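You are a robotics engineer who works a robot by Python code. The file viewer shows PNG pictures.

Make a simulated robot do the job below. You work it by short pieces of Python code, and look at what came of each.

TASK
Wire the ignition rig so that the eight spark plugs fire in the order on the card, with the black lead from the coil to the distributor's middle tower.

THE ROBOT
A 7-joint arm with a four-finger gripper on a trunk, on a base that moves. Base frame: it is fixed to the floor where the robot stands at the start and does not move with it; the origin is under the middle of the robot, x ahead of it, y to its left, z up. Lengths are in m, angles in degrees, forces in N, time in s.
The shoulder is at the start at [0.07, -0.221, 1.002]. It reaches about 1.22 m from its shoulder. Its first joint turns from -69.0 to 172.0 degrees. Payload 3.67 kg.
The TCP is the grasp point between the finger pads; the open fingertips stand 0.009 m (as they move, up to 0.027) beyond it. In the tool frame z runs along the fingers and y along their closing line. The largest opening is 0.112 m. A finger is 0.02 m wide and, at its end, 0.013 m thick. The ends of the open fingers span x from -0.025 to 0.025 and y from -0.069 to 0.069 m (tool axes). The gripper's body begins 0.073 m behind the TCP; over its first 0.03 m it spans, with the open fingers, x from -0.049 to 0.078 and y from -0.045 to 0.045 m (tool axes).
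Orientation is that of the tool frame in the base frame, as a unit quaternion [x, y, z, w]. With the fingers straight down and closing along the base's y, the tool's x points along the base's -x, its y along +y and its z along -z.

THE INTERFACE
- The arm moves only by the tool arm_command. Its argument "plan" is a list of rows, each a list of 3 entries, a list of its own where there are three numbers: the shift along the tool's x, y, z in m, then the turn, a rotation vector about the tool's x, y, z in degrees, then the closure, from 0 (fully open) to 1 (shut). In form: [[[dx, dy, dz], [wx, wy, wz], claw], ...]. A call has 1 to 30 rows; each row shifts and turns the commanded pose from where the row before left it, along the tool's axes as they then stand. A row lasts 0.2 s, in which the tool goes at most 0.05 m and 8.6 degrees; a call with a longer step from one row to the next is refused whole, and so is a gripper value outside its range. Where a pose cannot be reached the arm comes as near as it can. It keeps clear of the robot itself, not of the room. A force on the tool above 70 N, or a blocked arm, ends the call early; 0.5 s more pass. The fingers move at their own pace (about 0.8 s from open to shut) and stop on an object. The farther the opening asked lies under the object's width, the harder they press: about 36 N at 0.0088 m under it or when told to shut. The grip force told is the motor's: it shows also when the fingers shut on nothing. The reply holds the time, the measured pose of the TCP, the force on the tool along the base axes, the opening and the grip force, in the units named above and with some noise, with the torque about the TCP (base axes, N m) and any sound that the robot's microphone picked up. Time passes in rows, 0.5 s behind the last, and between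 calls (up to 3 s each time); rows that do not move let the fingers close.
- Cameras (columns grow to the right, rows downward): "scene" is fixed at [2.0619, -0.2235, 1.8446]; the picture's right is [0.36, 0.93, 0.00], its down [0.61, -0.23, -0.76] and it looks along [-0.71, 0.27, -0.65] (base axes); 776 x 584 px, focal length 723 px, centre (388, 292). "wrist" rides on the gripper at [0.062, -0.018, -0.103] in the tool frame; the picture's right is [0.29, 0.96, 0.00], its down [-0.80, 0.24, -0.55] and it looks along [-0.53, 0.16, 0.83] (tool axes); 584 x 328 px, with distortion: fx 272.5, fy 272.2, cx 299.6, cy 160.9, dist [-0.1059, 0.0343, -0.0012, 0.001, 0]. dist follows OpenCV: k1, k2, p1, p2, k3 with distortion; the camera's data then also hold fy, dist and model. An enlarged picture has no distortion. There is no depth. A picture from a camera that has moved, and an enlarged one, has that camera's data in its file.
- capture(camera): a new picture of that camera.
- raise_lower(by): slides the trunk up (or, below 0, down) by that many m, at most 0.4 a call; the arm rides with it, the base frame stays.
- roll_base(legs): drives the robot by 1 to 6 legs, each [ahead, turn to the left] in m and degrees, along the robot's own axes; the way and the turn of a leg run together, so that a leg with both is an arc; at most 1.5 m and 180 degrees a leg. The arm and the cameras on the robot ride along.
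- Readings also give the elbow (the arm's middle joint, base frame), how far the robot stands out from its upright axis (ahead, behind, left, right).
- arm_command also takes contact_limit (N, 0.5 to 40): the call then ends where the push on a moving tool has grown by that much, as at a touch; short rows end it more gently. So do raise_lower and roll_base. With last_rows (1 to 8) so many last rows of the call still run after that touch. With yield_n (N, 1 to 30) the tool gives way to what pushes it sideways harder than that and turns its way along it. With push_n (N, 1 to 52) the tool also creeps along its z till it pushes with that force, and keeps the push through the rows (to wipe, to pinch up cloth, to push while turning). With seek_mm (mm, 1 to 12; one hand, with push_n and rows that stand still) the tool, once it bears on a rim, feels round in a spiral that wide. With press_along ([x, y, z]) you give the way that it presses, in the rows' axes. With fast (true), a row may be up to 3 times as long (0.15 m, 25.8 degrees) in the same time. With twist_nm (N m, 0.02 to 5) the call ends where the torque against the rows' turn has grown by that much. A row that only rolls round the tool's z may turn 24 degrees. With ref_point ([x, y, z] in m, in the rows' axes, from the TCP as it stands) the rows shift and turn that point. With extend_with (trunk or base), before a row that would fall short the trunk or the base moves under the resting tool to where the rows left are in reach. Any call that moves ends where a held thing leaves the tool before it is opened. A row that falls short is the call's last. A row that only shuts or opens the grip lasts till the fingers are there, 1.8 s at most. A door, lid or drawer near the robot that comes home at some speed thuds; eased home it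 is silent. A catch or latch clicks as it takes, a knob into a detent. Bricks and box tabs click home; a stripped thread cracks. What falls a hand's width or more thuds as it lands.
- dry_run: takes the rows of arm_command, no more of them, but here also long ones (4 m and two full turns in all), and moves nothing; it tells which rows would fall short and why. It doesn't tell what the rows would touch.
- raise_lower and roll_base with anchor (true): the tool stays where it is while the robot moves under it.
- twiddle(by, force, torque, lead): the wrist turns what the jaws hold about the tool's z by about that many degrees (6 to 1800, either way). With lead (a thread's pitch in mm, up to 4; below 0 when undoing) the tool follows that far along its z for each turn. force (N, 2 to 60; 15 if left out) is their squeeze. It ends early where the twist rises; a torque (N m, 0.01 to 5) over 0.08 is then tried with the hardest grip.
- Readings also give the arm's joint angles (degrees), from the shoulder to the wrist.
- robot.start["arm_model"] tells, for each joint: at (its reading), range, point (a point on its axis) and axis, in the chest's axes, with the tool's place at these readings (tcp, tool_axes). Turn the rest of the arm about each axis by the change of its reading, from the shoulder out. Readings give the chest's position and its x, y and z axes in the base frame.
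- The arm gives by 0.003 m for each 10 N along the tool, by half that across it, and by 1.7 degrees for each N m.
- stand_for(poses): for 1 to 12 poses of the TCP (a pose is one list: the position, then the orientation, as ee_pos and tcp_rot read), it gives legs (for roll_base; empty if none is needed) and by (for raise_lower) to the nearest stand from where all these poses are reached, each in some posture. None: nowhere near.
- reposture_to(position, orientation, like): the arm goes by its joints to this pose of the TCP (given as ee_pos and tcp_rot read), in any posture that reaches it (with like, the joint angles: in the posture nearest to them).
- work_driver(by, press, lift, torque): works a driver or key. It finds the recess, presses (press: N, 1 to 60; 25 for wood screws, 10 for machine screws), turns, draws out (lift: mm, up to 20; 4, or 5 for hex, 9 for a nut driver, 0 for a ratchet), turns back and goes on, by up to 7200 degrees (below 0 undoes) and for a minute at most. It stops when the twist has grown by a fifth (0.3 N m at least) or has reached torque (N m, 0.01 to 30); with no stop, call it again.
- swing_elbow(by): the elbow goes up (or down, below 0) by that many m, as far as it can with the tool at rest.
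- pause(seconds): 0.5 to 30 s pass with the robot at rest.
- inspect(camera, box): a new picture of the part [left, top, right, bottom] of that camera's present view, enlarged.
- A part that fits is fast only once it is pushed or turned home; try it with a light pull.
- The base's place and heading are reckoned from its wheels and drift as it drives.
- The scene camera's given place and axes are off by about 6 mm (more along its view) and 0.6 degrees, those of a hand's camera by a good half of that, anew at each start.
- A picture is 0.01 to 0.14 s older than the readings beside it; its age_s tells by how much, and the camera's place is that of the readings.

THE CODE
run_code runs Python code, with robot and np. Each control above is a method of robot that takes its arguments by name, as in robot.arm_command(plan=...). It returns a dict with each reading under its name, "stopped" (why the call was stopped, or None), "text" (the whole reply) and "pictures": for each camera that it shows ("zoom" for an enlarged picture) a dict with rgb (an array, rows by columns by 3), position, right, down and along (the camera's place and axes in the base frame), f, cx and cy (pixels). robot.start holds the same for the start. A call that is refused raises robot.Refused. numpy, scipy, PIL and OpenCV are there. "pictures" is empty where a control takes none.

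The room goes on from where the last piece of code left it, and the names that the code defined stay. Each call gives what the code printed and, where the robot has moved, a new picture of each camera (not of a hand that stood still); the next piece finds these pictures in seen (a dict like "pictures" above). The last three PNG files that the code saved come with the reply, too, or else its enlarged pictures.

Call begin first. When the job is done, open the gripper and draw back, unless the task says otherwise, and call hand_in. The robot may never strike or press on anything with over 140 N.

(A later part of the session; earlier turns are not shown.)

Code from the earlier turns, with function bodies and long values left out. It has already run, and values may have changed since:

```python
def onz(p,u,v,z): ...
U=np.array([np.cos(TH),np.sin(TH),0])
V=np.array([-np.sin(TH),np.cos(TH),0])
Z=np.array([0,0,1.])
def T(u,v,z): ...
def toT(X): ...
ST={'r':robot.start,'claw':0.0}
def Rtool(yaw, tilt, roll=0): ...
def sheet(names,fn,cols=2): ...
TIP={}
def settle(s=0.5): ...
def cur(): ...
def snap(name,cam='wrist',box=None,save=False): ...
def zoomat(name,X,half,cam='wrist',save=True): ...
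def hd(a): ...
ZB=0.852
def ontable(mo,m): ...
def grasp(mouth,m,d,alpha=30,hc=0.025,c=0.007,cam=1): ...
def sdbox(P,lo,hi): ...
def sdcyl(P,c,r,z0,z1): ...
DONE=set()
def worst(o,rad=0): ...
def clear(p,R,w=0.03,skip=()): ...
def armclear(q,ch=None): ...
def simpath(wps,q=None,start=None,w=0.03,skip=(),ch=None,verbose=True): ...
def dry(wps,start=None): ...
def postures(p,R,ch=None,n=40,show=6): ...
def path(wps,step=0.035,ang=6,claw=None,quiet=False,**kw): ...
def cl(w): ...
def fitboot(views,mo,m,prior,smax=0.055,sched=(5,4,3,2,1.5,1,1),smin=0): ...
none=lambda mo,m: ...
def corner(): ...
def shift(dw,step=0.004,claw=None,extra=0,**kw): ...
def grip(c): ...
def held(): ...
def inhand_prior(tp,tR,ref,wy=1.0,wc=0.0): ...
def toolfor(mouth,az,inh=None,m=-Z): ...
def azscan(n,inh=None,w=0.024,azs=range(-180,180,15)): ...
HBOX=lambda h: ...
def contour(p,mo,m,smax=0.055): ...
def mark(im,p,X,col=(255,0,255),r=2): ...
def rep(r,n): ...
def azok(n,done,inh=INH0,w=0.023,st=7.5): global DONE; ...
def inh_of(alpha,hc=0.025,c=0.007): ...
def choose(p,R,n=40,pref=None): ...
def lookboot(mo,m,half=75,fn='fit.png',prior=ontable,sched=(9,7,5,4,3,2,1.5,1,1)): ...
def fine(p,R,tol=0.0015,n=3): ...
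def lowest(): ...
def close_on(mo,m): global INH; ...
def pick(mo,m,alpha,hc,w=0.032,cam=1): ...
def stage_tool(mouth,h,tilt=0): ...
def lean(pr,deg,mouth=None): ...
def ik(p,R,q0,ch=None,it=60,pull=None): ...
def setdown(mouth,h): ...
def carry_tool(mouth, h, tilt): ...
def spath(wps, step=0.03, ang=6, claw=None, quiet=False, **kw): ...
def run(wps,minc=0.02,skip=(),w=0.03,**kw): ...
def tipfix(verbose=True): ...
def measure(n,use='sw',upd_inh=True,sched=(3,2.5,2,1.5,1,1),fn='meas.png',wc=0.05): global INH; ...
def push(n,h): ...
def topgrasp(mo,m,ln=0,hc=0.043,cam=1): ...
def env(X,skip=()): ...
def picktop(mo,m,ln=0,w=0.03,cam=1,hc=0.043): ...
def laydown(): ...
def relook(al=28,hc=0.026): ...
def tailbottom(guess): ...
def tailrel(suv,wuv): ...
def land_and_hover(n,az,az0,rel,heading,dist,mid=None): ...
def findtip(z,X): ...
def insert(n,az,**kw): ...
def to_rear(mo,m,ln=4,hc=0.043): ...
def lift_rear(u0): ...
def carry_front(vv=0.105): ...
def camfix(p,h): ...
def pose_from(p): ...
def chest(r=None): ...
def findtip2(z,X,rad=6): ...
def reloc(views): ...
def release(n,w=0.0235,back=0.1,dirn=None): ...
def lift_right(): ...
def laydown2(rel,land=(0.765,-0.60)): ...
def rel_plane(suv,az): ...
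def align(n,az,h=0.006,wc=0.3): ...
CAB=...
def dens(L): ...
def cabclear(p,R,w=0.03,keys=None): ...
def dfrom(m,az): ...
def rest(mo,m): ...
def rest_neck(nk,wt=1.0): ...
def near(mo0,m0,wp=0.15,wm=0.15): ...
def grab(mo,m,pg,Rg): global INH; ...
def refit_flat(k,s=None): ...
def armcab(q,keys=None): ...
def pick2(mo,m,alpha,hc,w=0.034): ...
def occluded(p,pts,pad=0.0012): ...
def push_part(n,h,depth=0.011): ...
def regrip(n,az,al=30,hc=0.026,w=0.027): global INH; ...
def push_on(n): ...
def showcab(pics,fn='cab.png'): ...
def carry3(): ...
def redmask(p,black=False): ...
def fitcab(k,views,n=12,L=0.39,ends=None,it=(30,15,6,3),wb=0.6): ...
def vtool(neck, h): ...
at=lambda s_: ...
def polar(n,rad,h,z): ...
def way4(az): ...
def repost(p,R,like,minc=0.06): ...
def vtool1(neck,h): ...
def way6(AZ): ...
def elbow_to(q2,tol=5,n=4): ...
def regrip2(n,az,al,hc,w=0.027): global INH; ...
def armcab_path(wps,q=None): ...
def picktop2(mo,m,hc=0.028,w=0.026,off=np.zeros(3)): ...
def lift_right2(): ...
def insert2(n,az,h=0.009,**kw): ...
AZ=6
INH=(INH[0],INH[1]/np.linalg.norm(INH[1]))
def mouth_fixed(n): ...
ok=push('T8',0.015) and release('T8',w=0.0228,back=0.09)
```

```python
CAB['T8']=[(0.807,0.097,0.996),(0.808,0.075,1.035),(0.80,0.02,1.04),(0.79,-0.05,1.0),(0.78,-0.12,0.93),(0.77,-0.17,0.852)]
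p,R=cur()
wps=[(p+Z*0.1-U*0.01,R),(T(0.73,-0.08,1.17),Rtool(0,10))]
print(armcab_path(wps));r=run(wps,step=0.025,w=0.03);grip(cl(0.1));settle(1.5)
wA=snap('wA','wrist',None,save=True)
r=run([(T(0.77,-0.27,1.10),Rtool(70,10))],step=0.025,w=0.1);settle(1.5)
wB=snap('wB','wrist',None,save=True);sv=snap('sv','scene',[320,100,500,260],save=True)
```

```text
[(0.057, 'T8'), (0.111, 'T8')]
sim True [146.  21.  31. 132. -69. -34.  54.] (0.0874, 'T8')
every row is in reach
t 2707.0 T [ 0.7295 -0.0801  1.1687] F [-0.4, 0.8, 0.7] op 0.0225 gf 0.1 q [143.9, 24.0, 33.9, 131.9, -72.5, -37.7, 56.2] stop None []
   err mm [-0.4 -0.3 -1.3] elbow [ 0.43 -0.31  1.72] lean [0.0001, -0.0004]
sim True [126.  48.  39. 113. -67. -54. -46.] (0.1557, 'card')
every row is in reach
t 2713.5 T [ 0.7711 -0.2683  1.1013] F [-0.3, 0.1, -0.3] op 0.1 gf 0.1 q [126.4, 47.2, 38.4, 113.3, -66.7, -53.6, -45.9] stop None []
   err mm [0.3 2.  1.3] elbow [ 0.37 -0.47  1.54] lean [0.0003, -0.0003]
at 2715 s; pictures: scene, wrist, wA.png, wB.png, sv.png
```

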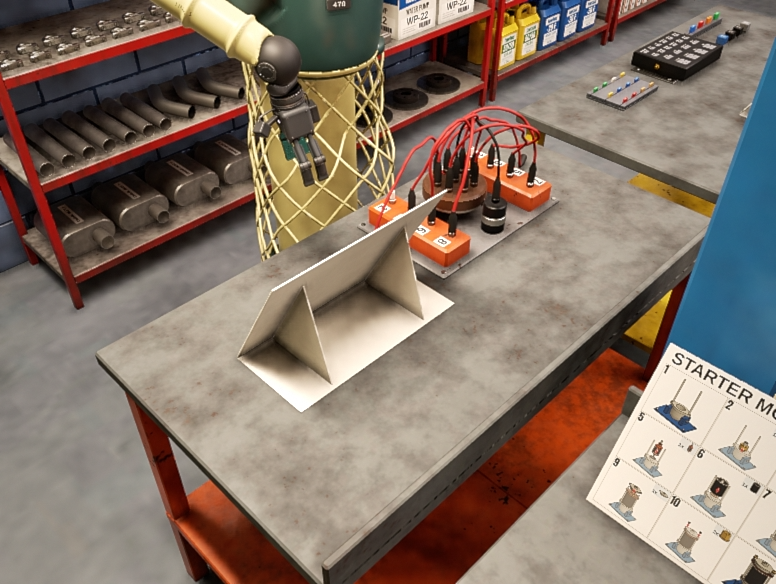

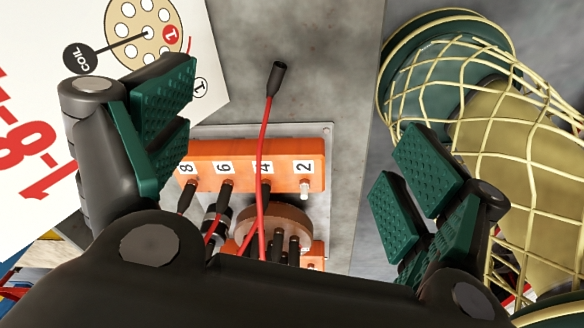

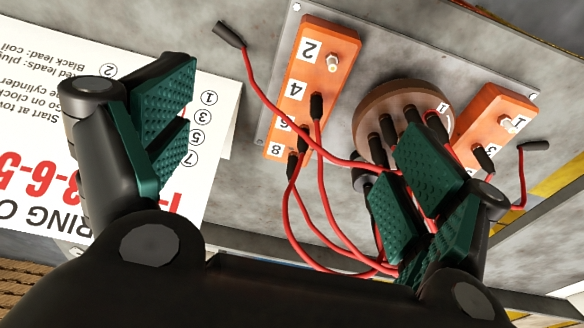

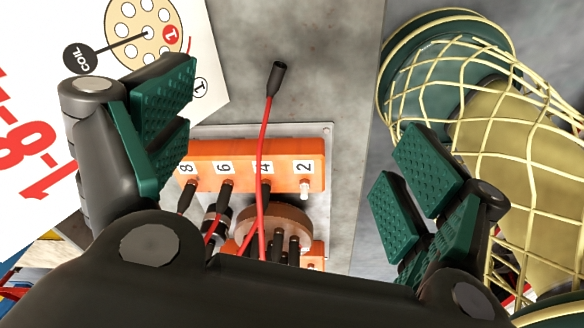

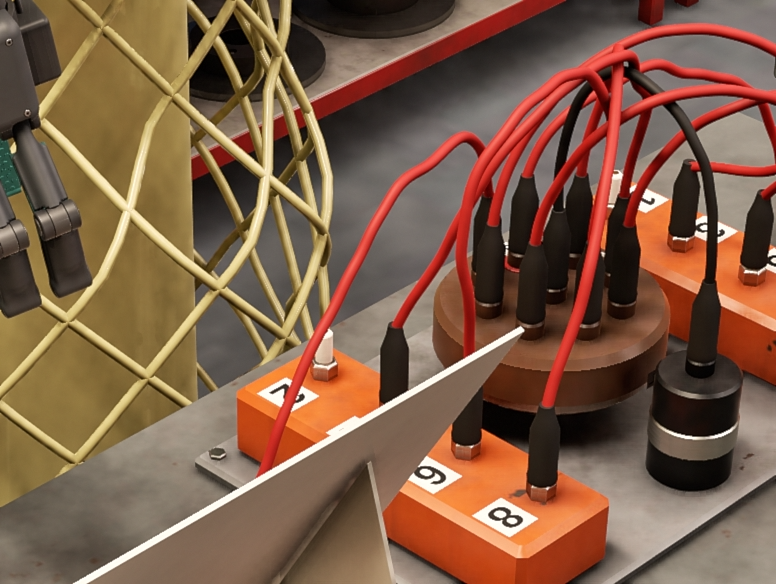

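```python
wz=snap('wz','wrist',[220,45,340,125])
mo=onz(wB,280,64,ZB);nk=onz(wB,269,98,ZB);m=(mo-nk)/np.linalg.norm(mo-nk)
mo,m,q,ims=fitboot([wz,wA],mo,m,ontable,sched=(6,4,3,2,1.5,1,1));print(toT(mo),np.degrees(np.arctan2(m@V,m@U)),q,toT(mo-m*0.052))
CAB['T8'][-1]=tuple(toT(mo-m*0.052));fitcab('T8',[sv,wA,wB])
m[2]=0;m/=np.linalg.norm(m);mo[2]=ZB
pg,Rg=topgrasp(mo,m,0,0.028,1);print(cabclear(pg,Rg,0.03),clear(pg,Rg,0.03))
grip(cl(0.035));r=run([(pg+Z*0.12+m*0.02,Rg),(pg+Z*0.04,Rg)],step=0.015,w=0.035,contact_limit=4)
mo,m=lookboot(mo,m,half=90,sched=(5,4,3,2,1.5,1,1))
```

```text
[ 0.8089 -0.2036  0.8482] -113.61377914446426 (0.21, -0.16, 151) [ 0.8298 -0.1559  0.8478]
T8 [(0.807, 0.097, 0.996), (0.819, 0.07, 1.011), (0.835, 0.04, 1.01), (0.85, 0.01, 1.007), (0.861, -0.019, 1.003), (0.849, -0.043, 1.005), (0.83, -0.058, 1.018), (0.832, -0.078, 0.996), (0.835, -0.098, 0.972), (0.837, -0.118, 0.945), (0.836, -0.132, 0.914), (0.833, -0.143, 0.881), (0.83, -0.156, 0.848)] len 0.386
{'T4': 0.29, 'T5': 0.136, 'C': 0.263, 'T3': 0.119, 'T6': 0.223, 'T2': 0.177, 'T7': 0.218, 'T1': 0.279, 'T8': 0.025} ((0.004, 'table'), (0.0664, 'card'))
sim True [111.  27.  33. 107. -81. -41. -23.] (0.044, 'table')
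every row is in reach
t 2724.9 T [ 0.8094 -0.2009  0.9067] F [0.6, -0.1, 0.0] op 0.0347 gf 0.1 q [110.7, 27.8, 33.6, 106.8, -81.2, -41.4, -23.7] stop None []
   err mm [-0.6 -0.4 -1.3] elbow [ 0.55 -0.39  1.48] lean [0.0003, -0.0003]
boot [ 0.809  -0.2001  0.8519] heading -114.2 mz 0.00 (0.11, 0.1, 86) moved mm [ 0.0415  3.4388 -0.0653]
at 2726 s; pictures: scene, wrist, fit.png
```

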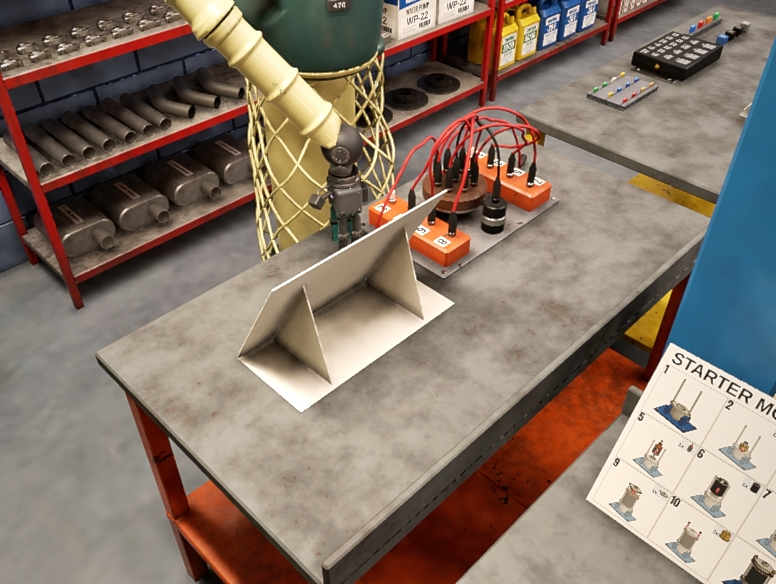

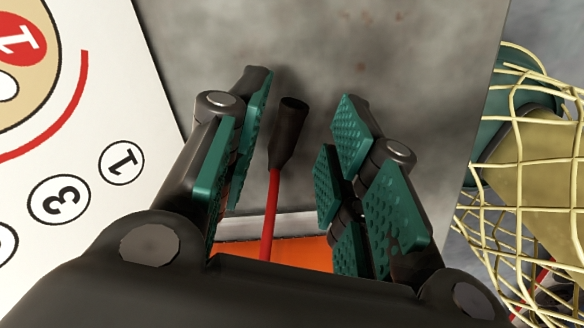

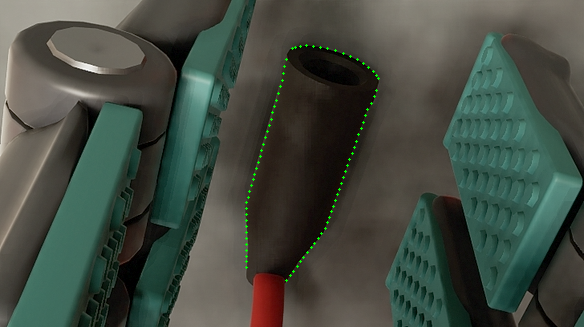

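```python
m[2]=0;m/=np.linalg.norm(m);mo[2]=ZB
ok=picktop(mo,m,0,0.03,cam=1,hc=0.028);print(ok)
if ok:
    p,R=cur()
    wps=[(p+Z*0.015,R),vtool1(T(0.776,-0.226,0.87),-96),vtool1(T(0.776,-0.228,0.864),-96)]
    r=run(wps,minc=0.003,w=0.02,step=0.008,ang=4,contact_limit=4)
    if r:
        r=shift(-Z*0.016,step=0.0015,contact_limit=3);settle();mo,m=held();print(toT(mo))
        shift(Z*0.001);grip(cl(0.034));settle(1);shift(Z*0.06,step=0.008);settle(1)
        mo[2]=ZB;m[2]=0;mo,m=lookboot(mo,m/np.linalg.norm(m));wv=snap('wv','wrist',[200,60,380,270]);sv=snap('sv','scene',[300,100,480,280],save=True)
```

```text
pre err [-0.3736  0.4066 -0.377 ]
touch z 0.8467 [0.38, 0.07, 0.69] off [-0.2178  0.6228 -0.2709]
grip 0.0182 35.7 [0.11, -0.13, 0.13]
INH (array([0.0043, 0.    , 0.0155]), array([ 1.    ,  0.    , -0.0021]))
True
sim True [109.  34.  30. 106. -85. -39. -46.] (0.0155, 'table')
every row is in reach
t 2739.8 T [ 0.7717 -0.2751  0.8791] F [0.0, 0.5, 1.1] op 0.0182 gf 36.0 q [109.6, 33.7, 29.2, 106.0, -83.9, -38.8, -46.2] stop None []
   err mm [ 0.5  0.6 -0.4] elbow [ 0.51 -0.43  1.48] lean [0.0002, -0.0004]
[ 0.7696 -0.2805  0.8538]
numpy/_core/fromnumeric.py:3860: RuntimeWarning: Mean of empty slice.
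  return _methods._mean(a, axis=axis, dtype=dtype,
numpy/_core/_methods.py:144: RuntimeWarning: invalid value encountered in scalar divide
  ret = ret.dtype.type(ret / rcount)
boot [ 0.7665 -0.3523  0.852 ] heading -89.8 mz -0.00 (nan, nan, 0) moved mm [ -3.1208 -71.8062   0.    ]
at 2749 s; pictures: scene, wrist, fit.png, sv.png
```

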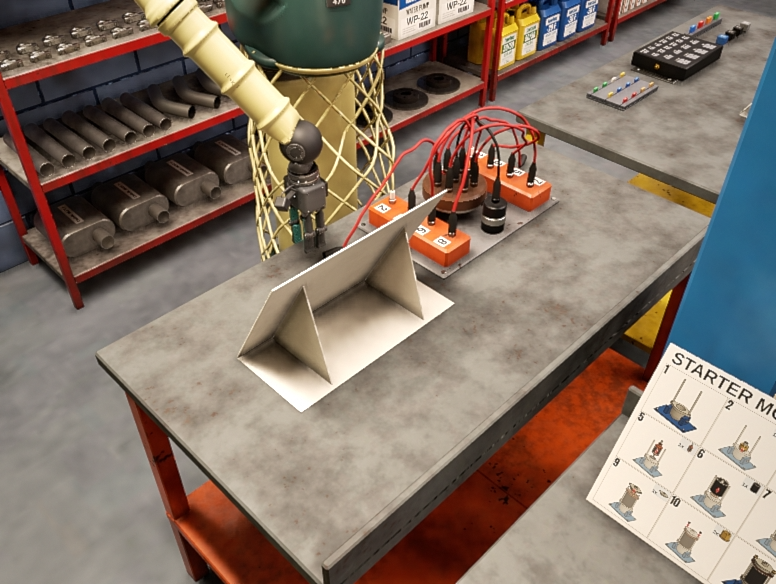

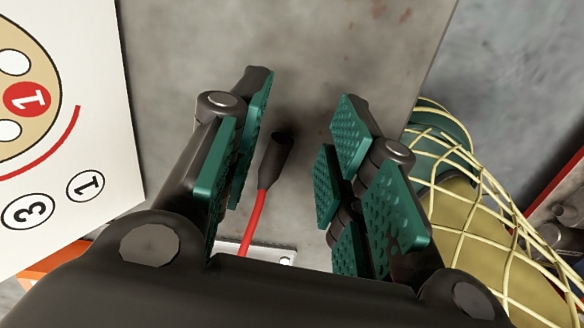

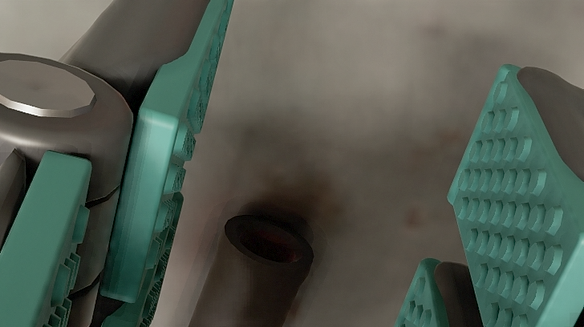

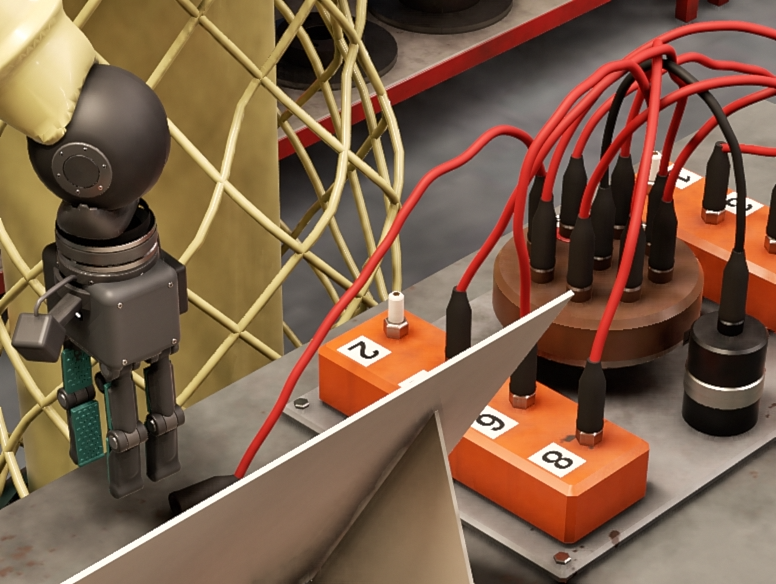

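```python
w=snap('w','wrist',[210,115,340,215]);wf=snap('wf','wrist')
mo=onz(wf,283,138,ZB);nk=onz(wf,262,190,ZB);m=(mo-nk)/np.linalg.norm(mo-nk)
mo,m,q,ims=fitboot([w],mo,m,ontable,sched=(6,4,3,2,1.5,1,1));print(toT(mo),np.degrees(np.arctan2(m@V,m@U)),q,toT(mo-m*0.052))
m[2]=0;m/=np.linalg.norm(m);mo[2]=ZB;nk=toT(mo-m*0.052)
CAB['T8']=[(0.807,0.097,0.996),(0.806,0.075,1.03),(0.80,0.02,1.035),(0.795,-0.05,1.0),(0.79,-0.13,0.93),tuple(nk)]
fitcab('T8',[sv,wf]);showcab([sv,wf])
for al,hc in ((55,0.035),(60,0.036),(65,0.037)):
    pg,Rg=grasp(mo,m,-Z,al,hc);print(al,cabclear(pg,Rg,0.03,['T8','T3']),clear(pg,Rg,0.03))
```

```text
[ 0.7749 -0.237   0.852 ] -100.77019289589028 (0.06, 0.0, 84) [ 0.7846 -0.1859  0.8519]
T8 [(0.807, 0.097, 0.996), (0.796, 0.085, 1.026), (0.79, 0.057, 1.039), (0.788, 0.025, 1.03), (0.786, -0.006, 1.018), (0.787, -0.034, 1.0), (0.79, -0.061, 0.982), (0.791, -0.089, 0.964), (0.793, -0.116, 0.947), (0.794, -0.142, 0.928), (0.793, -0.166, 0.906), (0.787, -0.183, 0.882), (0.785, -0.186, 0.852)] len 0.388
55 {'T8': -0.002, 'T3': 0.059} ((0.002, 'table'), (0.034, 'bankR'))
60 {'T8': -0.002, 'T3': 0.078} ((0.002, 'table'), (0.0427, 'bankR'))
65 {'T8': 0.002, 'T3': 0.091} ((0.002, 'table'), (0.0513, 'bankR'))
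at 2749 s; pictures: cab.png
```

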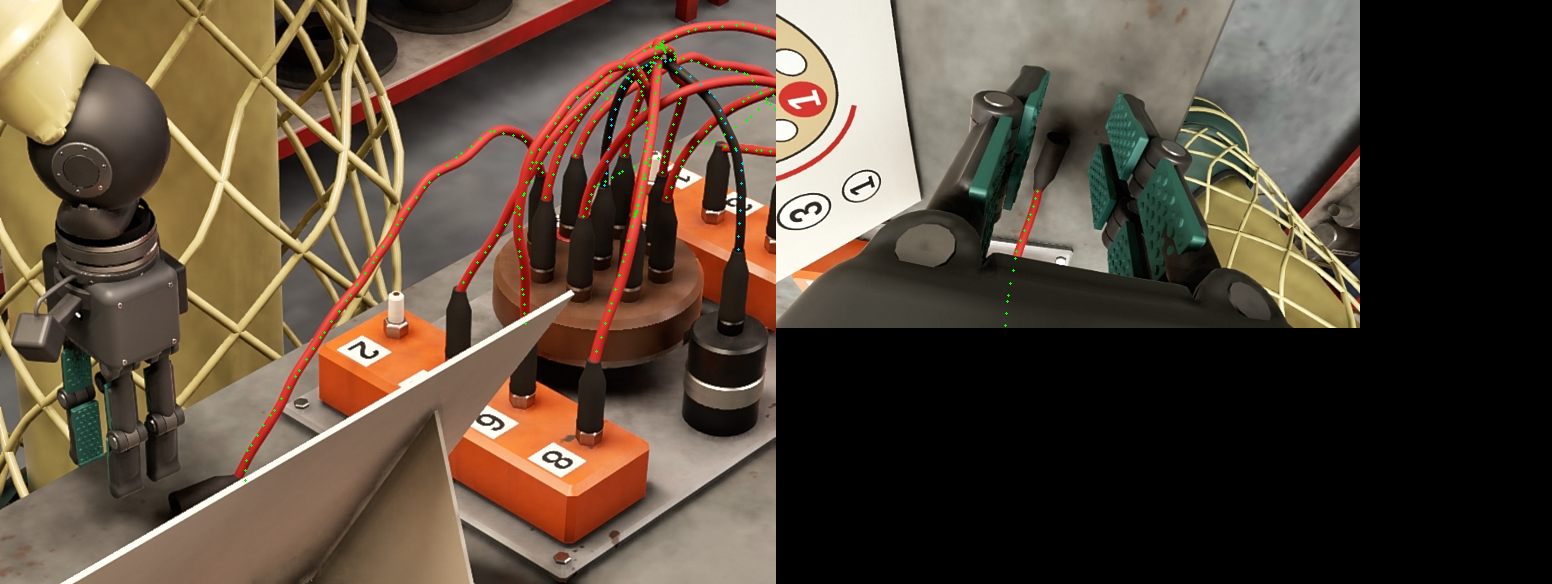

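```python
import inspect as _i
print(cur())
print(mo,m)
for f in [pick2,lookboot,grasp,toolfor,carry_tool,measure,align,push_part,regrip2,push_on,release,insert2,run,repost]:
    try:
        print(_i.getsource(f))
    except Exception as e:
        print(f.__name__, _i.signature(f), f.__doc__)
```

```text
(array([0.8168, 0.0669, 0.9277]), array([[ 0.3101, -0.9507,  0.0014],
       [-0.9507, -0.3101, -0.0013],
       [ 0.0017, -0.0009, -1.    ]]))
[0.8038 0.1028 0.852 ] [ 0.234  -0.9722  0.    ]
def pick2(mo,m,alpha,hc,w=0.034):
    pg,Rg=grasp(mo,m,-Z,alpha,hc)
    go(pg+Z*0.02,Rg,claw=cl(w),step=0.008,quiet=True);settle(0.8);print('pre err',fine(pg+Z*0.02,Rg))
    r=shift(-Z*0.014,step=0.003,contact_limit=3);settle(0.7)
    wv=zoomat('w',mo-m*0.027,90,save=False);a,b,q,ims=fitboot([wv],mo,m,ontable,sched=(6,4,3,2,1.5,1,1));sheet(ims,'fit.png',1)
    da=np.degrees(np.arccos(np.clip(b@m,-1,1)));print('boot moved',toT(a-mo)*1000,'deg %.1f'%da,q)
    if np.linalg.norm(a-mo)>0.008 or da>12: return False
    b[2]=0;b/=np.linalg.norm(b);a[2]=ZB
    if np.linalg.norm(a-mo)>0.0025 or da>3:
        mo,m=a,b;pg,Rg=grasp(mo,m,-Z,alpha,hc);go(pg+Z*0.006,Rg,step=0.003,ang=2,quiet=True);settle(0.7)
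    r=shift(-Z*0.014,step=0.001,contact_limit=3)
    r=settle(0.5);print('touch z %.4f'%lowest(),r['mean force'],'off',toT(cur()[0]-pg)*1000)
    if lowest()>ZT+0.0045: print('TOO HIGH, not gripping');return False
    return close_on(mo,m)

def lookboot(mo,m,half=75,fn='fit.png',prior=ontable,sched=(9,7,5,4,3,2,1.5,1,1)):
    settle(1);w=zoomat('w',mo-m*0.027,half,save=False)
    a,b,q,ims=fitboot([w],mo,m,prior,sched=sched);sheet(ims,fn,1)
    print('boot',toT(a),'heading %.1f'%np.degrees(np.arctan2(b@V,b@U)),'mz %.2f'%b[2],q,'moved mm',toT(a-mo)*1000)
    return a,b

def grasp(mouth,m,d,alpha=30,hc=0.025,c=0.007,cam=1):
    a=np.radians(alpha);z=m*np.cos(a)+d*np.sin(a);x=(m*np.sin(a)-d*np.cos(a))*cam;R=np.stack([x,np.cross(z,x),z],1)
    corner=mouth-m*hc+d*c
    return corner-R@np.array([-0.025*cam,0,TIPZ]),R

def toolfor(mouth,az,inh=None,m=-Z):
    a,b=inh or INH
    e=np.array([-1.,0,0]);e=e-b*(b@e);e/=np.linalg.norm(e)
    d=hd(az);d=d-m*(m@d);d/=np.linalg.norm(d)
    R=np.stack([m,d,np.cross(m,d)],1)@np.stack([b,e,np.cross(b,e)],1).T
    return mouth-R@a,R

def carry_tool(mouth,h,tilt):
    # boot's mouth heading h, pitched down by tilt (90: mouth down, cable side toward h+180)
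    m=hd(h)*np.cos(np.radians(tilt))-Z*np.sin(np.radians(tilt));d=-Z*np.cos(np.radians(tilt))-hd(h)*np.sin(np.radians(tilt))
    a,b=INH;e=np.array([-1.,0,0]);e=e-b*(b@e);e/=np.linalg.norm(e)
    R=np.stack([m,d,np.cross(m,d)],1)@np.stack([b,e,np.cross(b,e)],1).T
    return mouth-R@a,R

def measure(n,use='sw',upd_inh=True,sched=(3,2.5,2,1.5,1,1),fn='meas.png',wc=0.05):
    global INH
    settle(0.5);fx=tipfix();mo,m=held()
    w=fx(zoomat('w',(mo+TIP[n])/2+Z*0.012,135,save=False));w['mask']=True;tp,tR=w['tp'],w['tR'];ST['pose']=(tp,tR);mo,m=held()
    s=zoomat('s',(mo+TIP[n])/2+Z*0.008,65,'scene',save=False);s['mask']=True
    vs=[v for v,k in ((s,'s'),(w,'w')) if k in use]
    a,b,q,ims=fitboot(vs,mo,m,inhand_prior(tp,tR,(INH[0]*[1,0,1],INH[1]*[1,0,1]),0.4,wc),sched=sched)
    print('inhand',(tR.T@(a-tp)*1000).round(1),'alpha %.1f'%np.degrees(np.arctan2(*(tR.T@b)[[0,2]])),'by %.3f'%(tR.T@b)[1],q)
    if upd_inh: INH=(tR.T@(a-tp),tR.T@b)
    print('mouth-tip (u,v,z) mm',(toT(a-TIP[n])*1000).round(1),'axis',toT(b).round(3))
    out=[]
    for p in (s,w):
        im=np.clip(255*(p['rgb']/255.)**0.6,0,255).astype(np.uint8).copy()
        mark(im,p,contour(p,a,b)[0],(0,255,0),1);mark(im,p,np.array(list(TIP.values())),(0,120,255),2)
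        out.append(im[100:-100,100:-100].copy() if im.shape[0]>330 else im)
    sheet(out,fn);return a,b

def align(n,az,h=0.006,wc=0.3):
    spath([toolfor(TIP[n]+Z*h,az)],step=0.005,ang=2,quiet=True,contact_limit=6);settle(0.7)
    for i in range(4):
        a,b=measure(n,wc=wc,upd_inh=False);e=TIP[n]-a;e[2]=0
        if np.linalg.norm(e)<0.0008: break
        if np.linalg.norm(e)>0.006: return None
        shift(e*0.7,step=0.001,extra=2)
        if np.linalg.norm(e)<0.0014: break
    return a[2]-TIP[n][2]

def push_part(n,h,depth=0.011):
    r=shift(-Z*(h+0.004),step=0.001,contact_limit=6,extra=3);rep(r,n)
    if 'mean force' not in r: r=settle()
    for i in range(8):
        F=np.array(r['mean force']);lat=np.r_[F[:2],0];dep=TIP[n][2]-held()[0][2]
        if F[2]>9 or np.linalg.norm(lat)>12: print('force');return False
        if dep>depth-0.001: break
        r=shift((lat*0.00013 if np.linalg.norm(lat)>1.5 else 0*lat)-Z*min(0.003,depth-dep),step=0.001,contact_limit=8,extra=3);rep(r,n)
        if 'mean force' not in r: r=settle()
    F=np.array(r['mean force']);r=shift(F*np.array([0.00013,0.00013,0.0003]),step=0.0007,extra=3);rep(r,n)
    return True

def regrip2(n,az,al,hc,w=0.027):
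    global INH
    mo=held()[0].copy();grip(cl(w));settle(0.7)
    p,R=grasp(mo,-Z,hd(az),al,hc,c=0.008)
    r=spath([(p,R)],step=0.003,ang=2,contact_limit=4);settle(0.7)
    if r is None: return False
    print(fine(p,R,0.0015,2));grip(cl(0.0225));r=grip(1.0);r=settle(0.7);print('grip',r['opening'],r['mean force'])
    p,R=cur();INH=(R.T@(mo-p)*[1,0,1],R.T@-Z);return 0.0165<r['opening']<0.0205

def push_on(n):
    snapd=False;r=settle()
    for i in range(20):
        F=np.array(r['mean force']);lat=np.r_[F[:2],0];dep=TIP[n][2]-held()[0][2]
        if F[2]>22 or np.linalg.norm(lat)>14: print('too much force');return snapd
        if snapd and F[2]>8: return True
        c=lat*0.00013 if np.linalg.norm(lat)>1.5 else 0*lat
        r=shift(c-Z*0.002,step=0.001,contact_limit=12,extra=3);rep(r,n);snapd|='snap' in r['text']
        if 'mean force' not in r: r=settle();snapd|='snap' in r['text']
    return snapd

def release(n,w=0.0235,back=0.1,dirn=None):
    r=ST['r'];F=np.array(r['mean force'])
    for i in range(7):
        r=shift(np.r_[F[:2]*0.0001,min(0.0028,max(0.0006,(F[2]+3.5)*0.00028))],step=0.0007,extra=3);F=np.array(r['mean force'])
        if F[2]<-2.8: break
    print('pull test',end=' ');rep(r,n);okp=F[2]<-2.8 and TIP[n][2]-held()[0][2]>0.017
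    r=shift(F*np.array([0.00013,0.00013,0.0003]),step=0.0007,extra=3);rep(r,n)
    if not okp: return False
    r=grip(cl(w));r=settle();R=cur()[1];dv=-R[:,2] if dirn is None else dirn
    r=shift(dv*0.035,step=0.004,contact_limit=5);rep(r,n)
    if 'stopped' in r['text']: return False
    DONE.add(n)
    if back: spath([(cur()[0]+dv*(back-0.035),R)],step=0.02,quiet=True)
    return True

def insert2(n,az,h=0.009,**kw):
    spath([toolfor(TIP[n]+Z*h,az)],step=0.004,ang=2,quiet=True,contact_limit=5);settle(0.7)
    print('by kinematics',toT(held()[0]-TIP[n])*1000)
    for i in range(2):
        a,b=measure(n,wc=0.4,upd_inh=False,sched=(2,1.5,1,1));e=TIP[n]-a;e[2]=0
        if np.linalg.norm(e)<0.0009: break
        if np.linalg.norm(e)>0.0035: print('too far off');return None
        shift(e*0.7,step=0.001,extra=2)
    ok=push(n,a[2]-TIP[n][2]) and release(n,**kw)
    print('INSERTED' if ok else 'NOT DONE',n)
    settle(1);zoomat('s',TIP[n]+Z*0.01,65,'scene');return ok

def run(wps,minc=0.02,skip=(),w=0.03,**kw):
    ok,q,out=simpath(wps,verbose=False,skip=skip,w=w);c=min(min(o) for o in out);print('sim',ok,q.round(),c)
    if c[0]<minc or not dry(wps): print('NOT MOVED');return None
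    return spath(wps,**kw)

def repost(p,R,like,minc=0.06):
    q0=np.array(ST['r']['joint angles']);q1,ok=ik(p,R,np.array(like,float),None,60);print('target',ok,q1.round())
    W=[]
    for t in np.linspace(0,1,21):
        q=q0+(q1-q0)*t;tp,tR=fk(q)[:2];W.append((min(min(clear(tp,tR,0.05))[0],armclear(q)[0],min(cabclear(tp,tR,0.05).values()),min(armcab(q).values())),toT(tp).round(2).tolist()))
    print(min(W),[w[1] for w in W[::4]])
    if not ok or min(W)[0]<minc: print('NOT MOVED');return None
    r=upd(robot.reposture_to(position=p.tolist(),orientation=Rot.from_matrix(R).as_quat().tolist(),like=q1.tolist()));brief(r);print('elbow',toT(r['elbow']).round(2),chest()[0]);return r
at 2749 s; pictures: none, as the robot has not moved
```

```python
print(CAB.keys(), DONE)
snap('sc','scene');snap('wr','wrist')
```

```text
dict_keys(['T4', 'T5', 'C', 'T3', 'T6', 'T2', 'T7', 'T1', 'T8']) {'P7', 'P4', 'coil', 'P8', 'T6', 'T3', 'T2', 'P3', 'P5', 'T7', 'C', 'T8', 'P6', 'T4', 'T5', 'T1'}
at 2749 s; pictures: none, as the robot has not moved
```

```python
snap('sc','scene',save=True);snap('wr','wrist',save=True);snap('s2','scene',[360,80,700,335],save=True)
print(toT(mo),np.degrees(np.arctan2(m@V,m@U)))
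print(toT(np.array(CAB['T8'])).round(3))
print(toT(np.array(CAB['T1'])).round(3))
```

```text
[ 0.7749 -0.237   0.852 ] -100.77019289589028
[[ 0.775 -0.244  0.996]
 [ 0.76  -0.25   1.026]
 [ 0.743 -0.273  1.039]
 [ 0.728 -0.301  1.03 ]
 [ 0.714 -0.329  1.018]
 [ 0.703 -0.355  1.   ]
 [ 0.695 -0.381  0.982]
 [ 0.684 -0.407  0.964]
 [ 0.675 -0.432  0.947]
 [ 0.665 -0.456  0.928]
 [ 0.654 -0.478  0.906]
 [ 0.642 -0.491  0.882]
 [ 0.639 -0.493  0.852]]
[[ 0.79  -0.211  0.996]
 [ 0.809 -0.19   1.04 ]
 [ 0.842 -0.139  1.05 ]
 [ 0.884 -0.07   1.01 ]
 [ 0.918 -0.008  0.93 ]
 [ 0.938  0.037  0.852]]
at 2749 s; pictures: sc.png, wr.png, s2.png
```

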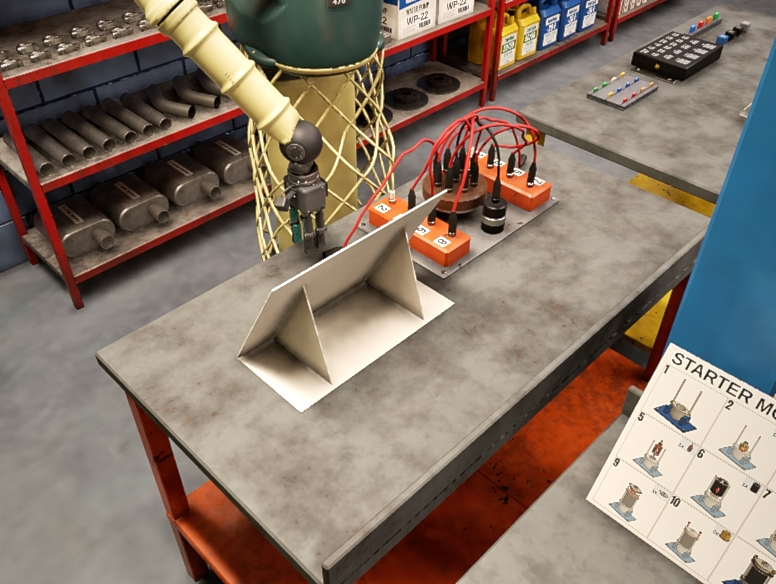

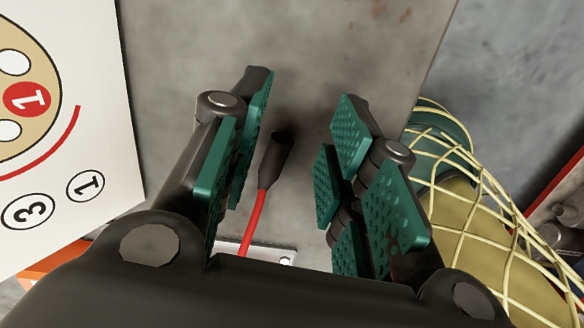

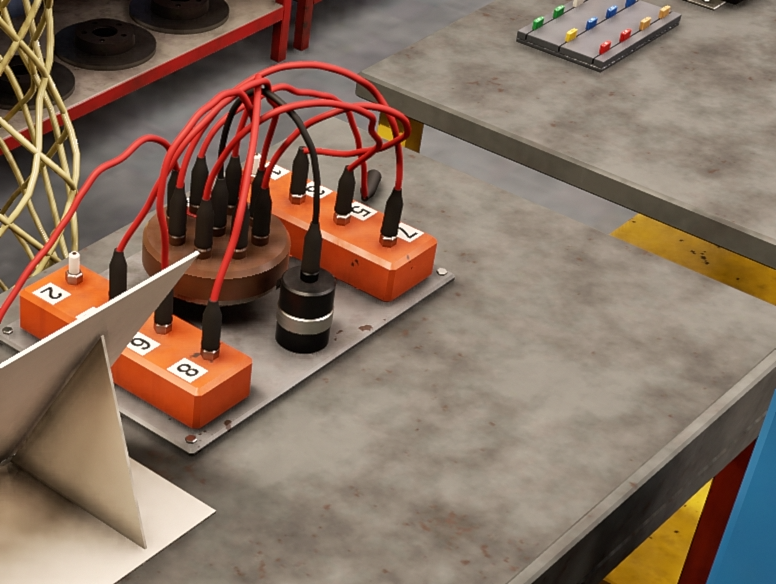

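```python
al,hc=63,0.037
pg,Rg=grasp(mo,m,-Z,al,hc)
print(toT(pg),toT(Rg[:,2]))
wp=[(pg+Z*0.035+m*0.03,Rg),(pg+Z*0.02,Rg),(pg,Rg)]
ok,q,out=simpath(wp,w=0.034)
print(armcab_path(wp))
INH0=INH
a=Rg.T@(mo-pg);b=Rg.T@m;INH=(a,b);print(INH)
for az in (70,80,90):
    print('az',az)
    wps=[carry_tool(T(0.777,-0.225,0.90),-100.8,10),carry_tool(T(0.777,-0.17,0.95),-100.8,40),carry_tool(T(0.78,-0.10,0.975),az-180,70),toolfor(TIP['P2']+Z*0.03,az),toolfor(TIP['P2']+Z*0.006,az),toolfor(TIP['P2']-Z*0.013,az)]
    simpath(wps,q=q,start=(pg,Rg),w=0.02,skip=('P2',))
    for p,R in wps: print('   ',min((v,k) for k,v in cabclear(p,R,0.02,[k for k in CAB if k!='T8']).items()))
INH=INH0
```

```text
[ 0.7794 -0.2132  0.8751] [-0.0848 -0.446  -0.891 ]
 -> [ 0.7738 -0.2427  0.9101] ok [113.  14.  24. 109. -94. -53. -16.] [(0.037, 'table'), (0.092, 'bankR'), (0.1312, 'P4')]
 -> [ 0.7794 -0.2132  0.8951] ok [111.  11.  25. 109. -93. -54. -14.] [(0.022, 'table'), (0.0602, 'bankR'), (0.1008, 'P4')]
 -> [ 0.7794 -0.2132  0.8751] ok [109.  11.  25. 107. -94. -53. -13.] [(0.002, 'table'), (0.0475, 'bankR'), (0.0859, 'P4')]
[(0.039, 'T8'), (0.009, 'T8'), (0.0, 'T8')]
(array([ 0.0111, -0.    ,  0.0316]), array([0.891, 0.   , 0.454]))
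az 70
 -> [ 0.7807 -0.2055  0.9269] ok [115.  18.  28. 111. -90. -49. -20.] [(0.0565, 'table'), (0.0999, 'bankR'), (0.1539, 'P4')]
 -> [ 0.7777 -0.1663  0.9833] ok [114.  37.  38. 114. -73. -39. -44.] [(0.073, 'bankR'), (0.1191, 'P4'), (0.1906, 'P4')]
 -> [ 0.7754 -0.1126  1.0057] ok [101.  52.  53. 116. -55. -29. -60.] [(0.0696, 'bankR'), (0.1595, 'P4'), (0.2399, 'card')]
 -> [ 0.7749 -0.052   0.9934] ok [ 78.  55.  73. 115. -38. -26. -83.] [(0.0385, 'P4'), (0.1017, 'bankR'), (0.1991, 'bankR')]
 -> [ 0.7749 -0.052   0.9694] ok [ 75.  54.  73. 114. -37. -26. -85.] [(0.0306, 'bankR'), (0.0815, 'bankR'), (0.1813, 'bankR')]
 -> [ 0.7749 -0.052   0.9504] ok [ 73.  54.  74. 112. -37. -26. -87.] [(0.0116, 'bankR'), (0.0655, 'bankR'), (0.163, 'table')]
    (0.111, 'T3')
    (0.115, 'T3')
    (0.075, 'T3')
    (0.041, 'T3')
    (0.035, 'T3')
    (0.035, 'T3')
az 80
 -> [ 0.7807 -0.2055  0.9269] ok [115.  18.  28. 111. -90. -49. -20.] [(0.0565, 'table'), (0.0999, 'bankR'), (0.1539, 'P4')]
 -> [ 0.7777 -0.1663  0.9833] ok [114.  37.  38. 114. -73. -39. -44.] [(0.073, 'bankR'), (0.1191, 'P4'), (0.1906, 'P4')]
 -> [ 0.7777 -0.1132  1.0057] ok [ 98.  50.  56. 113. -49. -38. -73.] [(0.0687, 'P4'), (0.1566, 'P4'), (0.2288, 'card')]
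 -> [ 0.7787 -0.053   0.9934] ok [ 80.  52.  71. 110. -32. -37. -92.] [(0.0365, 'P4'), (0.1043, 'bankR'), (0.1974, 'card')]
 -> [ 0.7787 -0.053   0.9694] ok [ 78.  51.  72. 109. -32. -36. -94.] [(0.0306, 'bankR'), (0.0829, 'bankR'), (0.182, 'table')]
 -> [ 0.7787 -0.053   0.9504] ok [ 76.  51.  72. 107. -32. -36. -95.] [(0.0116, 'bankR'), (0.0672, 'bankR'), (0.163, 'table')]
    (0.111, 'T3')
    (0.115, 'T3')
    (0.072, 'T3')
    (0.038, 'T3')
    (0.035, 'T3')
    (0.035, 'T3')
az 90
 -> [ 0.7807 -0.2055  0.9269] ok [115.  18.  28. 111. -90. -49. -20.] [(0.0565, 'table'), (0.0999, 'bankR'), (0.1539, 'P4')]
 -> [ 0.7777 -0.1663  0.9833] ok [114.  37.  38. 114. -73. -39. -44.] [(0.073, 'bankR'), (0.1191, 'P4'), (0.1906, 'P4')]
 -> [ 0.78   -0.1134  1.0057] ok [ 97.  48.  58. 109. -45. -46. -82.] [(0.0672, 'P4'), (0.138, 'card'), (0.2042, 'card')]
 -> [ 0.7827 -0.0534  0.9934] ok [ 82.  48.  70. 105. -29. -47. -98.] [(0.0346, 'P4'), (0.1004, 'P4'), (0.1644, 'card')]
 -> [ 0.7827 -0.0534  0.9694] ok [ 80.  47.  70. 104. -29. -47. -99.] [(0.0301, 'P4'), (0.085, 'bankR'), (0.1522, 'card')]
 -> [ 0.7827 -0.0534  0.9504] ok [  78.   47.   70.  103.  -29.  -46. -101.] [(0.0116, 'bankR'), (0.0698, 'bankR'), (0.1426, 'card')]
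    (0.111, 'T3')
    (0.115, 'T3')
    (0.071, 'T3')
    (0.036, 'T3')
    (0.035, 'T3')
    (0.034, 'T3')
at 2749 s; pictures: none, as the robot has not moved
```

```python
r=run([(pg+Z*0.04+m*0.035,Rg)],w=0.034,step=0.01,ang=4,claw=cl(0.034))
settle(0.8)
r=spath([(pg+Z*0.025+m*0.008,Rg)],step=0.006,contact_limit=3)
mo2,m2=lookboot(mo,m)
zoomat('s',mo+Z*0.05,70,'scene')
```

```text
sim True [114.  14.  24. 110. -94. -53. -16.] (0.042, 'table')
every row is in reach
t 2752.0 T [ 0.7718 -0.2492  0.9174] F [-0.7, -0.5, 0.2] op 0.0343 gf 0.1 q [113.6, 15.4, 24.4, 109.8, -94.2, -54.3, -16.6] stop None []
   err mm [-0.3 -1.9  2.4] elbow [ 0.61 -0.31  1.53] lean [0.0002, -0.0004]
t 2755.6 T [ 0.7771 -0.2201  0.8998] F [0.3, -0.1, 0.2] op 0.0343 gf 0.2 q [111.5, 12.9, 25.7, 109.0, -94.1, -54.6, -14.0] stop None []
   err mm [-1.1  0.5 -0.2] elbow [ 0.63 -0.29  1.52] lean [0.0002, -0.0003]
boot [ 0.774  -0.2367  0.852 ] heading -100.8 mz 0.00 (0.06, -0.04, 78) moved mm [-0.8732  0.3732  0.0241]
at 2757 s; pictures: scene, wrist, fit.png, s.png
```

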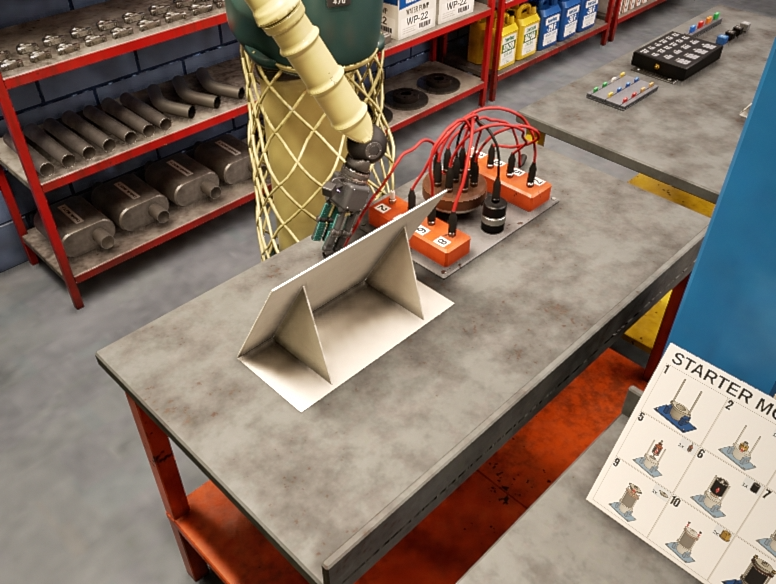

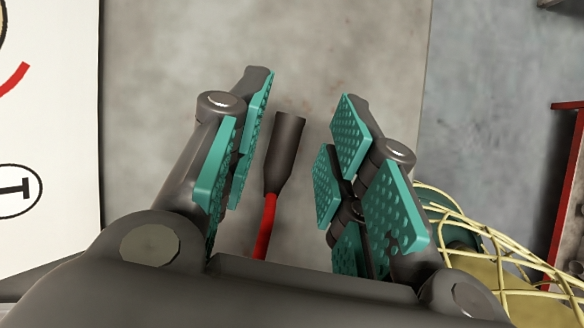

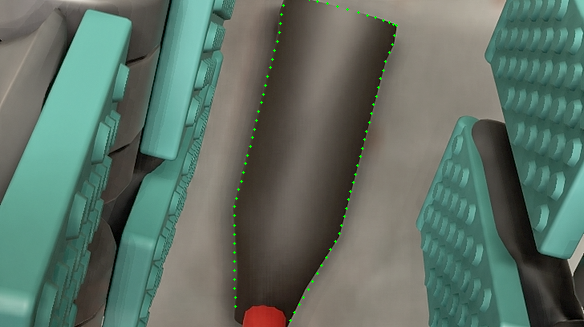

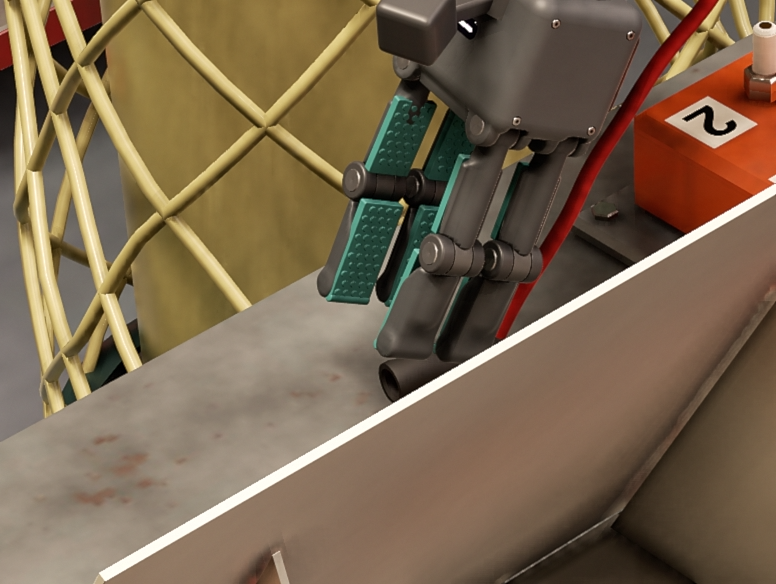

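```python
mo,m=mo2,m2
okp=pick2(mo,m,63,0.0365)
print(okp)
zoomat('s',mo+Z*0.05,70,'scene')
```

```text
pre err [-0.2095  0.3492 -0.7798]
boot moved [-0.6363  0.547  -0.0392] deg 0.2 (0.05, -0.02, 85)
touch z 0.8457 [-0.25, 0.23, 1.49] off [-0.7763 -0.159   0.5167]
grip 0.018 35.4 [0.02, -0.29, 0.12]
INH (array([0.0103, 0.    , 0.0331]), array([0.8958, 0.    , 0.4445]))
True
at 2766 s; pictures: scene, wrist, fit.png, s.png
```

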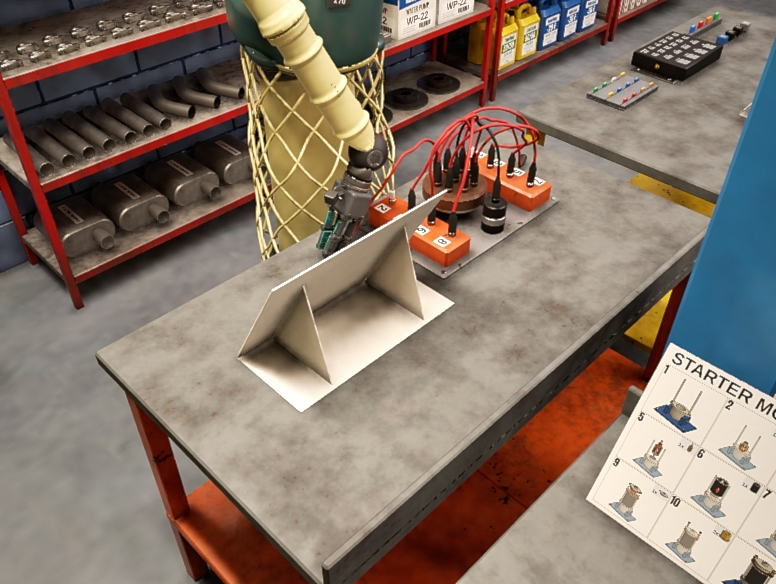

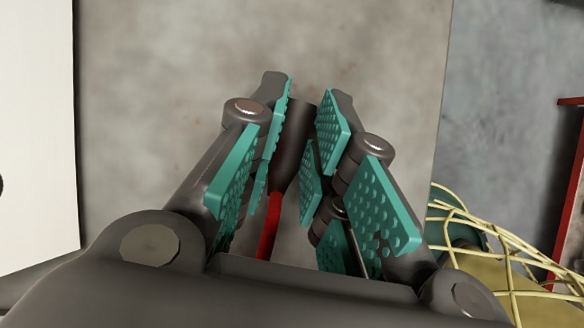

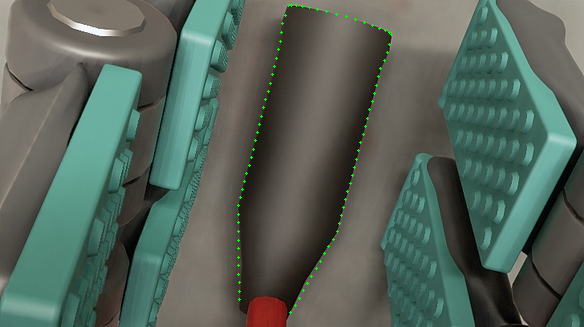

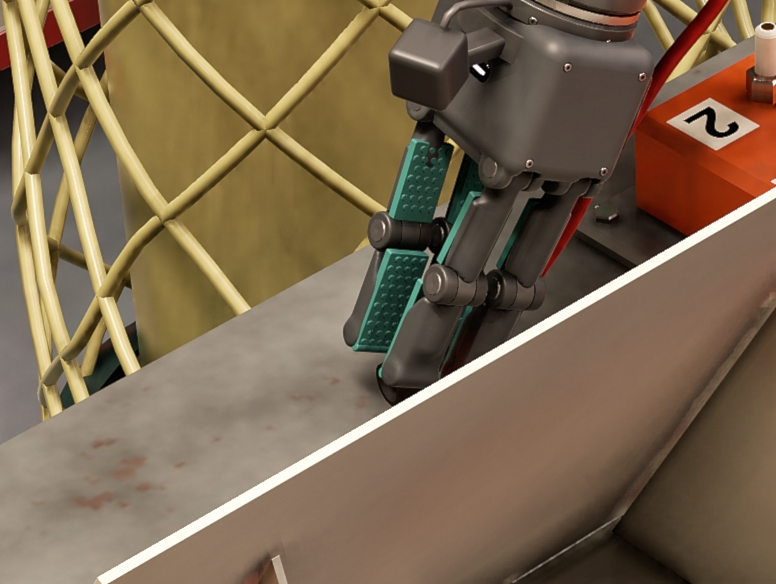

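```python
az=75
wps=[carry_tool(T(0.775,-0.232,0.875),-100.8,3),carry_tool(T(0.777,-0.215,0.905),-100.8,15),carry_tool(T(0.777,-0.17,0.95),-100.8,45)]
r=run(wps,minc=0.015,w=0.02,step=0.008,ang=3,contact_limit=8)
settle(0.6);print(ST['r']['opening'],ST['r']['mean force'])
snap('s2','scene',[250,80,590,335],save=True)
```

```text
sim True [112.  41.  41. 113. -69. -39. -51.] (0.0291, 'table')
every row is in reach
t 2771.7 T [ 0.7777 -0.1699  0.9858] F [-0.5, -1.1, 0.1] op 0.018 gf 35.7 q [111.9, 41.6, 41.1, 113.3, -68.7, -39.4, -51.3] stop None []
   err mm [0.4 1.1 1.1] elbow [ 0.45 -0.46  1.48] lean [0.0002, -0.0005]
0.018 [-0.05, -0.52, -0.34]
at 2772 s; pictures: scene, wrist, s2.png
```

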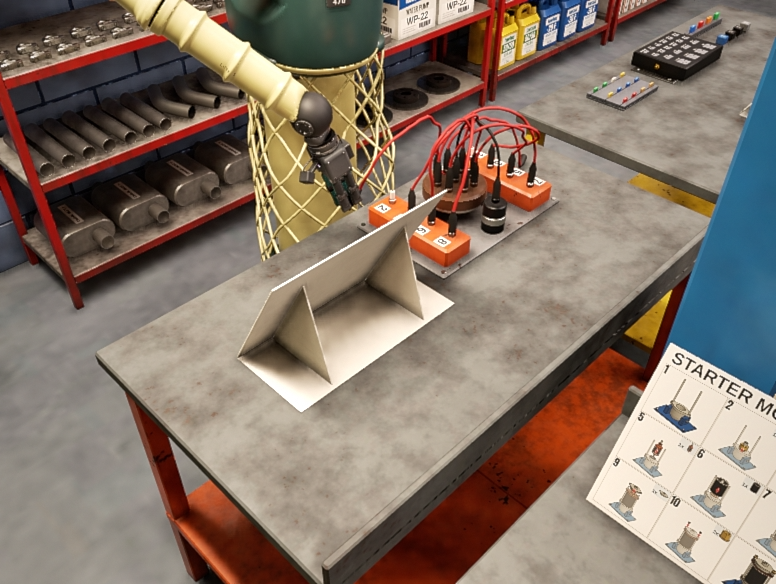

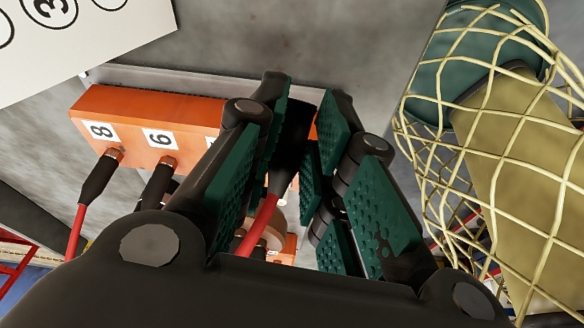

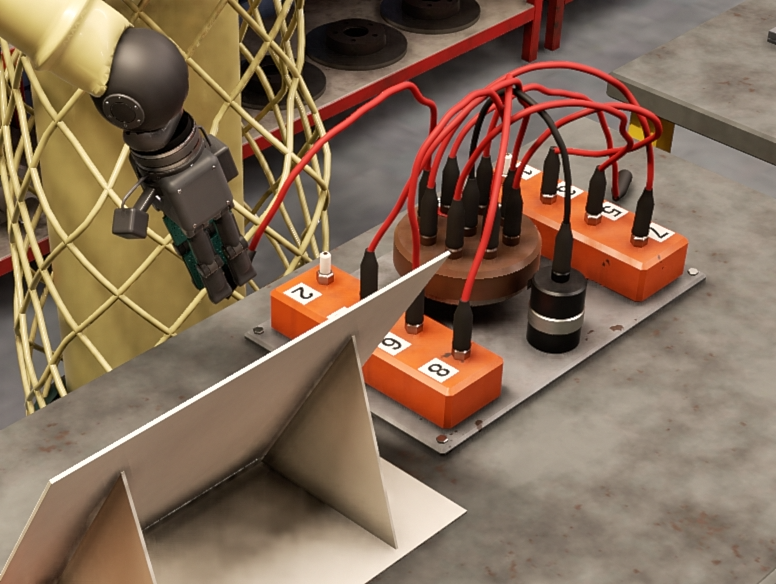

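```python
wps=[carry_tool(T(0.78,-0.10,0.975),az-180,70),toolfor(TIP['P2']+Z*0.03,az),toolfor(TIP['P2']+Z*0.015,az)]
r=run(wps,minc=0.015,w=0.02,skip=('P2',),step=0.008,ang=3,contact_limit=8)
settle(0.8);print(ST['r']['opening'],ST['r']['mean force'])
print('kin',toT(held()[0]-TIP['P2'])*1000)
a,b=measure('P2',upd_inh=False,wc=0.3)
snap('s2','scene',[250,80,590,335],save=True)
```

```text
sim True [ 77.  53.  73. 112. -33. -32. -90.] (0.0351, 'P4')
every row is in reach
t 2778.9 T [ 0.7742 -0.0542  0.9783] F [0.2, 0.1, -0.6] op 0.018 gf 35.8 q [78.4, 53.6, 71.5, 112.4, -32.5, -31.2, -90.2] stop None []
   err mm [-2.  -0.6  0.2] elbow [ 0.36 -0.5   1.27] lean [0.0003, -0.0006]
0.018 [0.25, -0.28, -0.48]
kin [-2.094   0.3621 15.1743]
tipfix ['P2'] dx [0.19 0.34 2.46] res 0.09
inhand [ 9.7  0.7 33.2] alpha 64.7 by 0.011 (0.14, 0.05, 54)
mouth-tip (u,v,z) mm [-2.5  1.3 18.3] axis [-0.017 -0.017 -1.   ]
at 2780 s; pictures: scene, wrist, meas.png, s2.png
```

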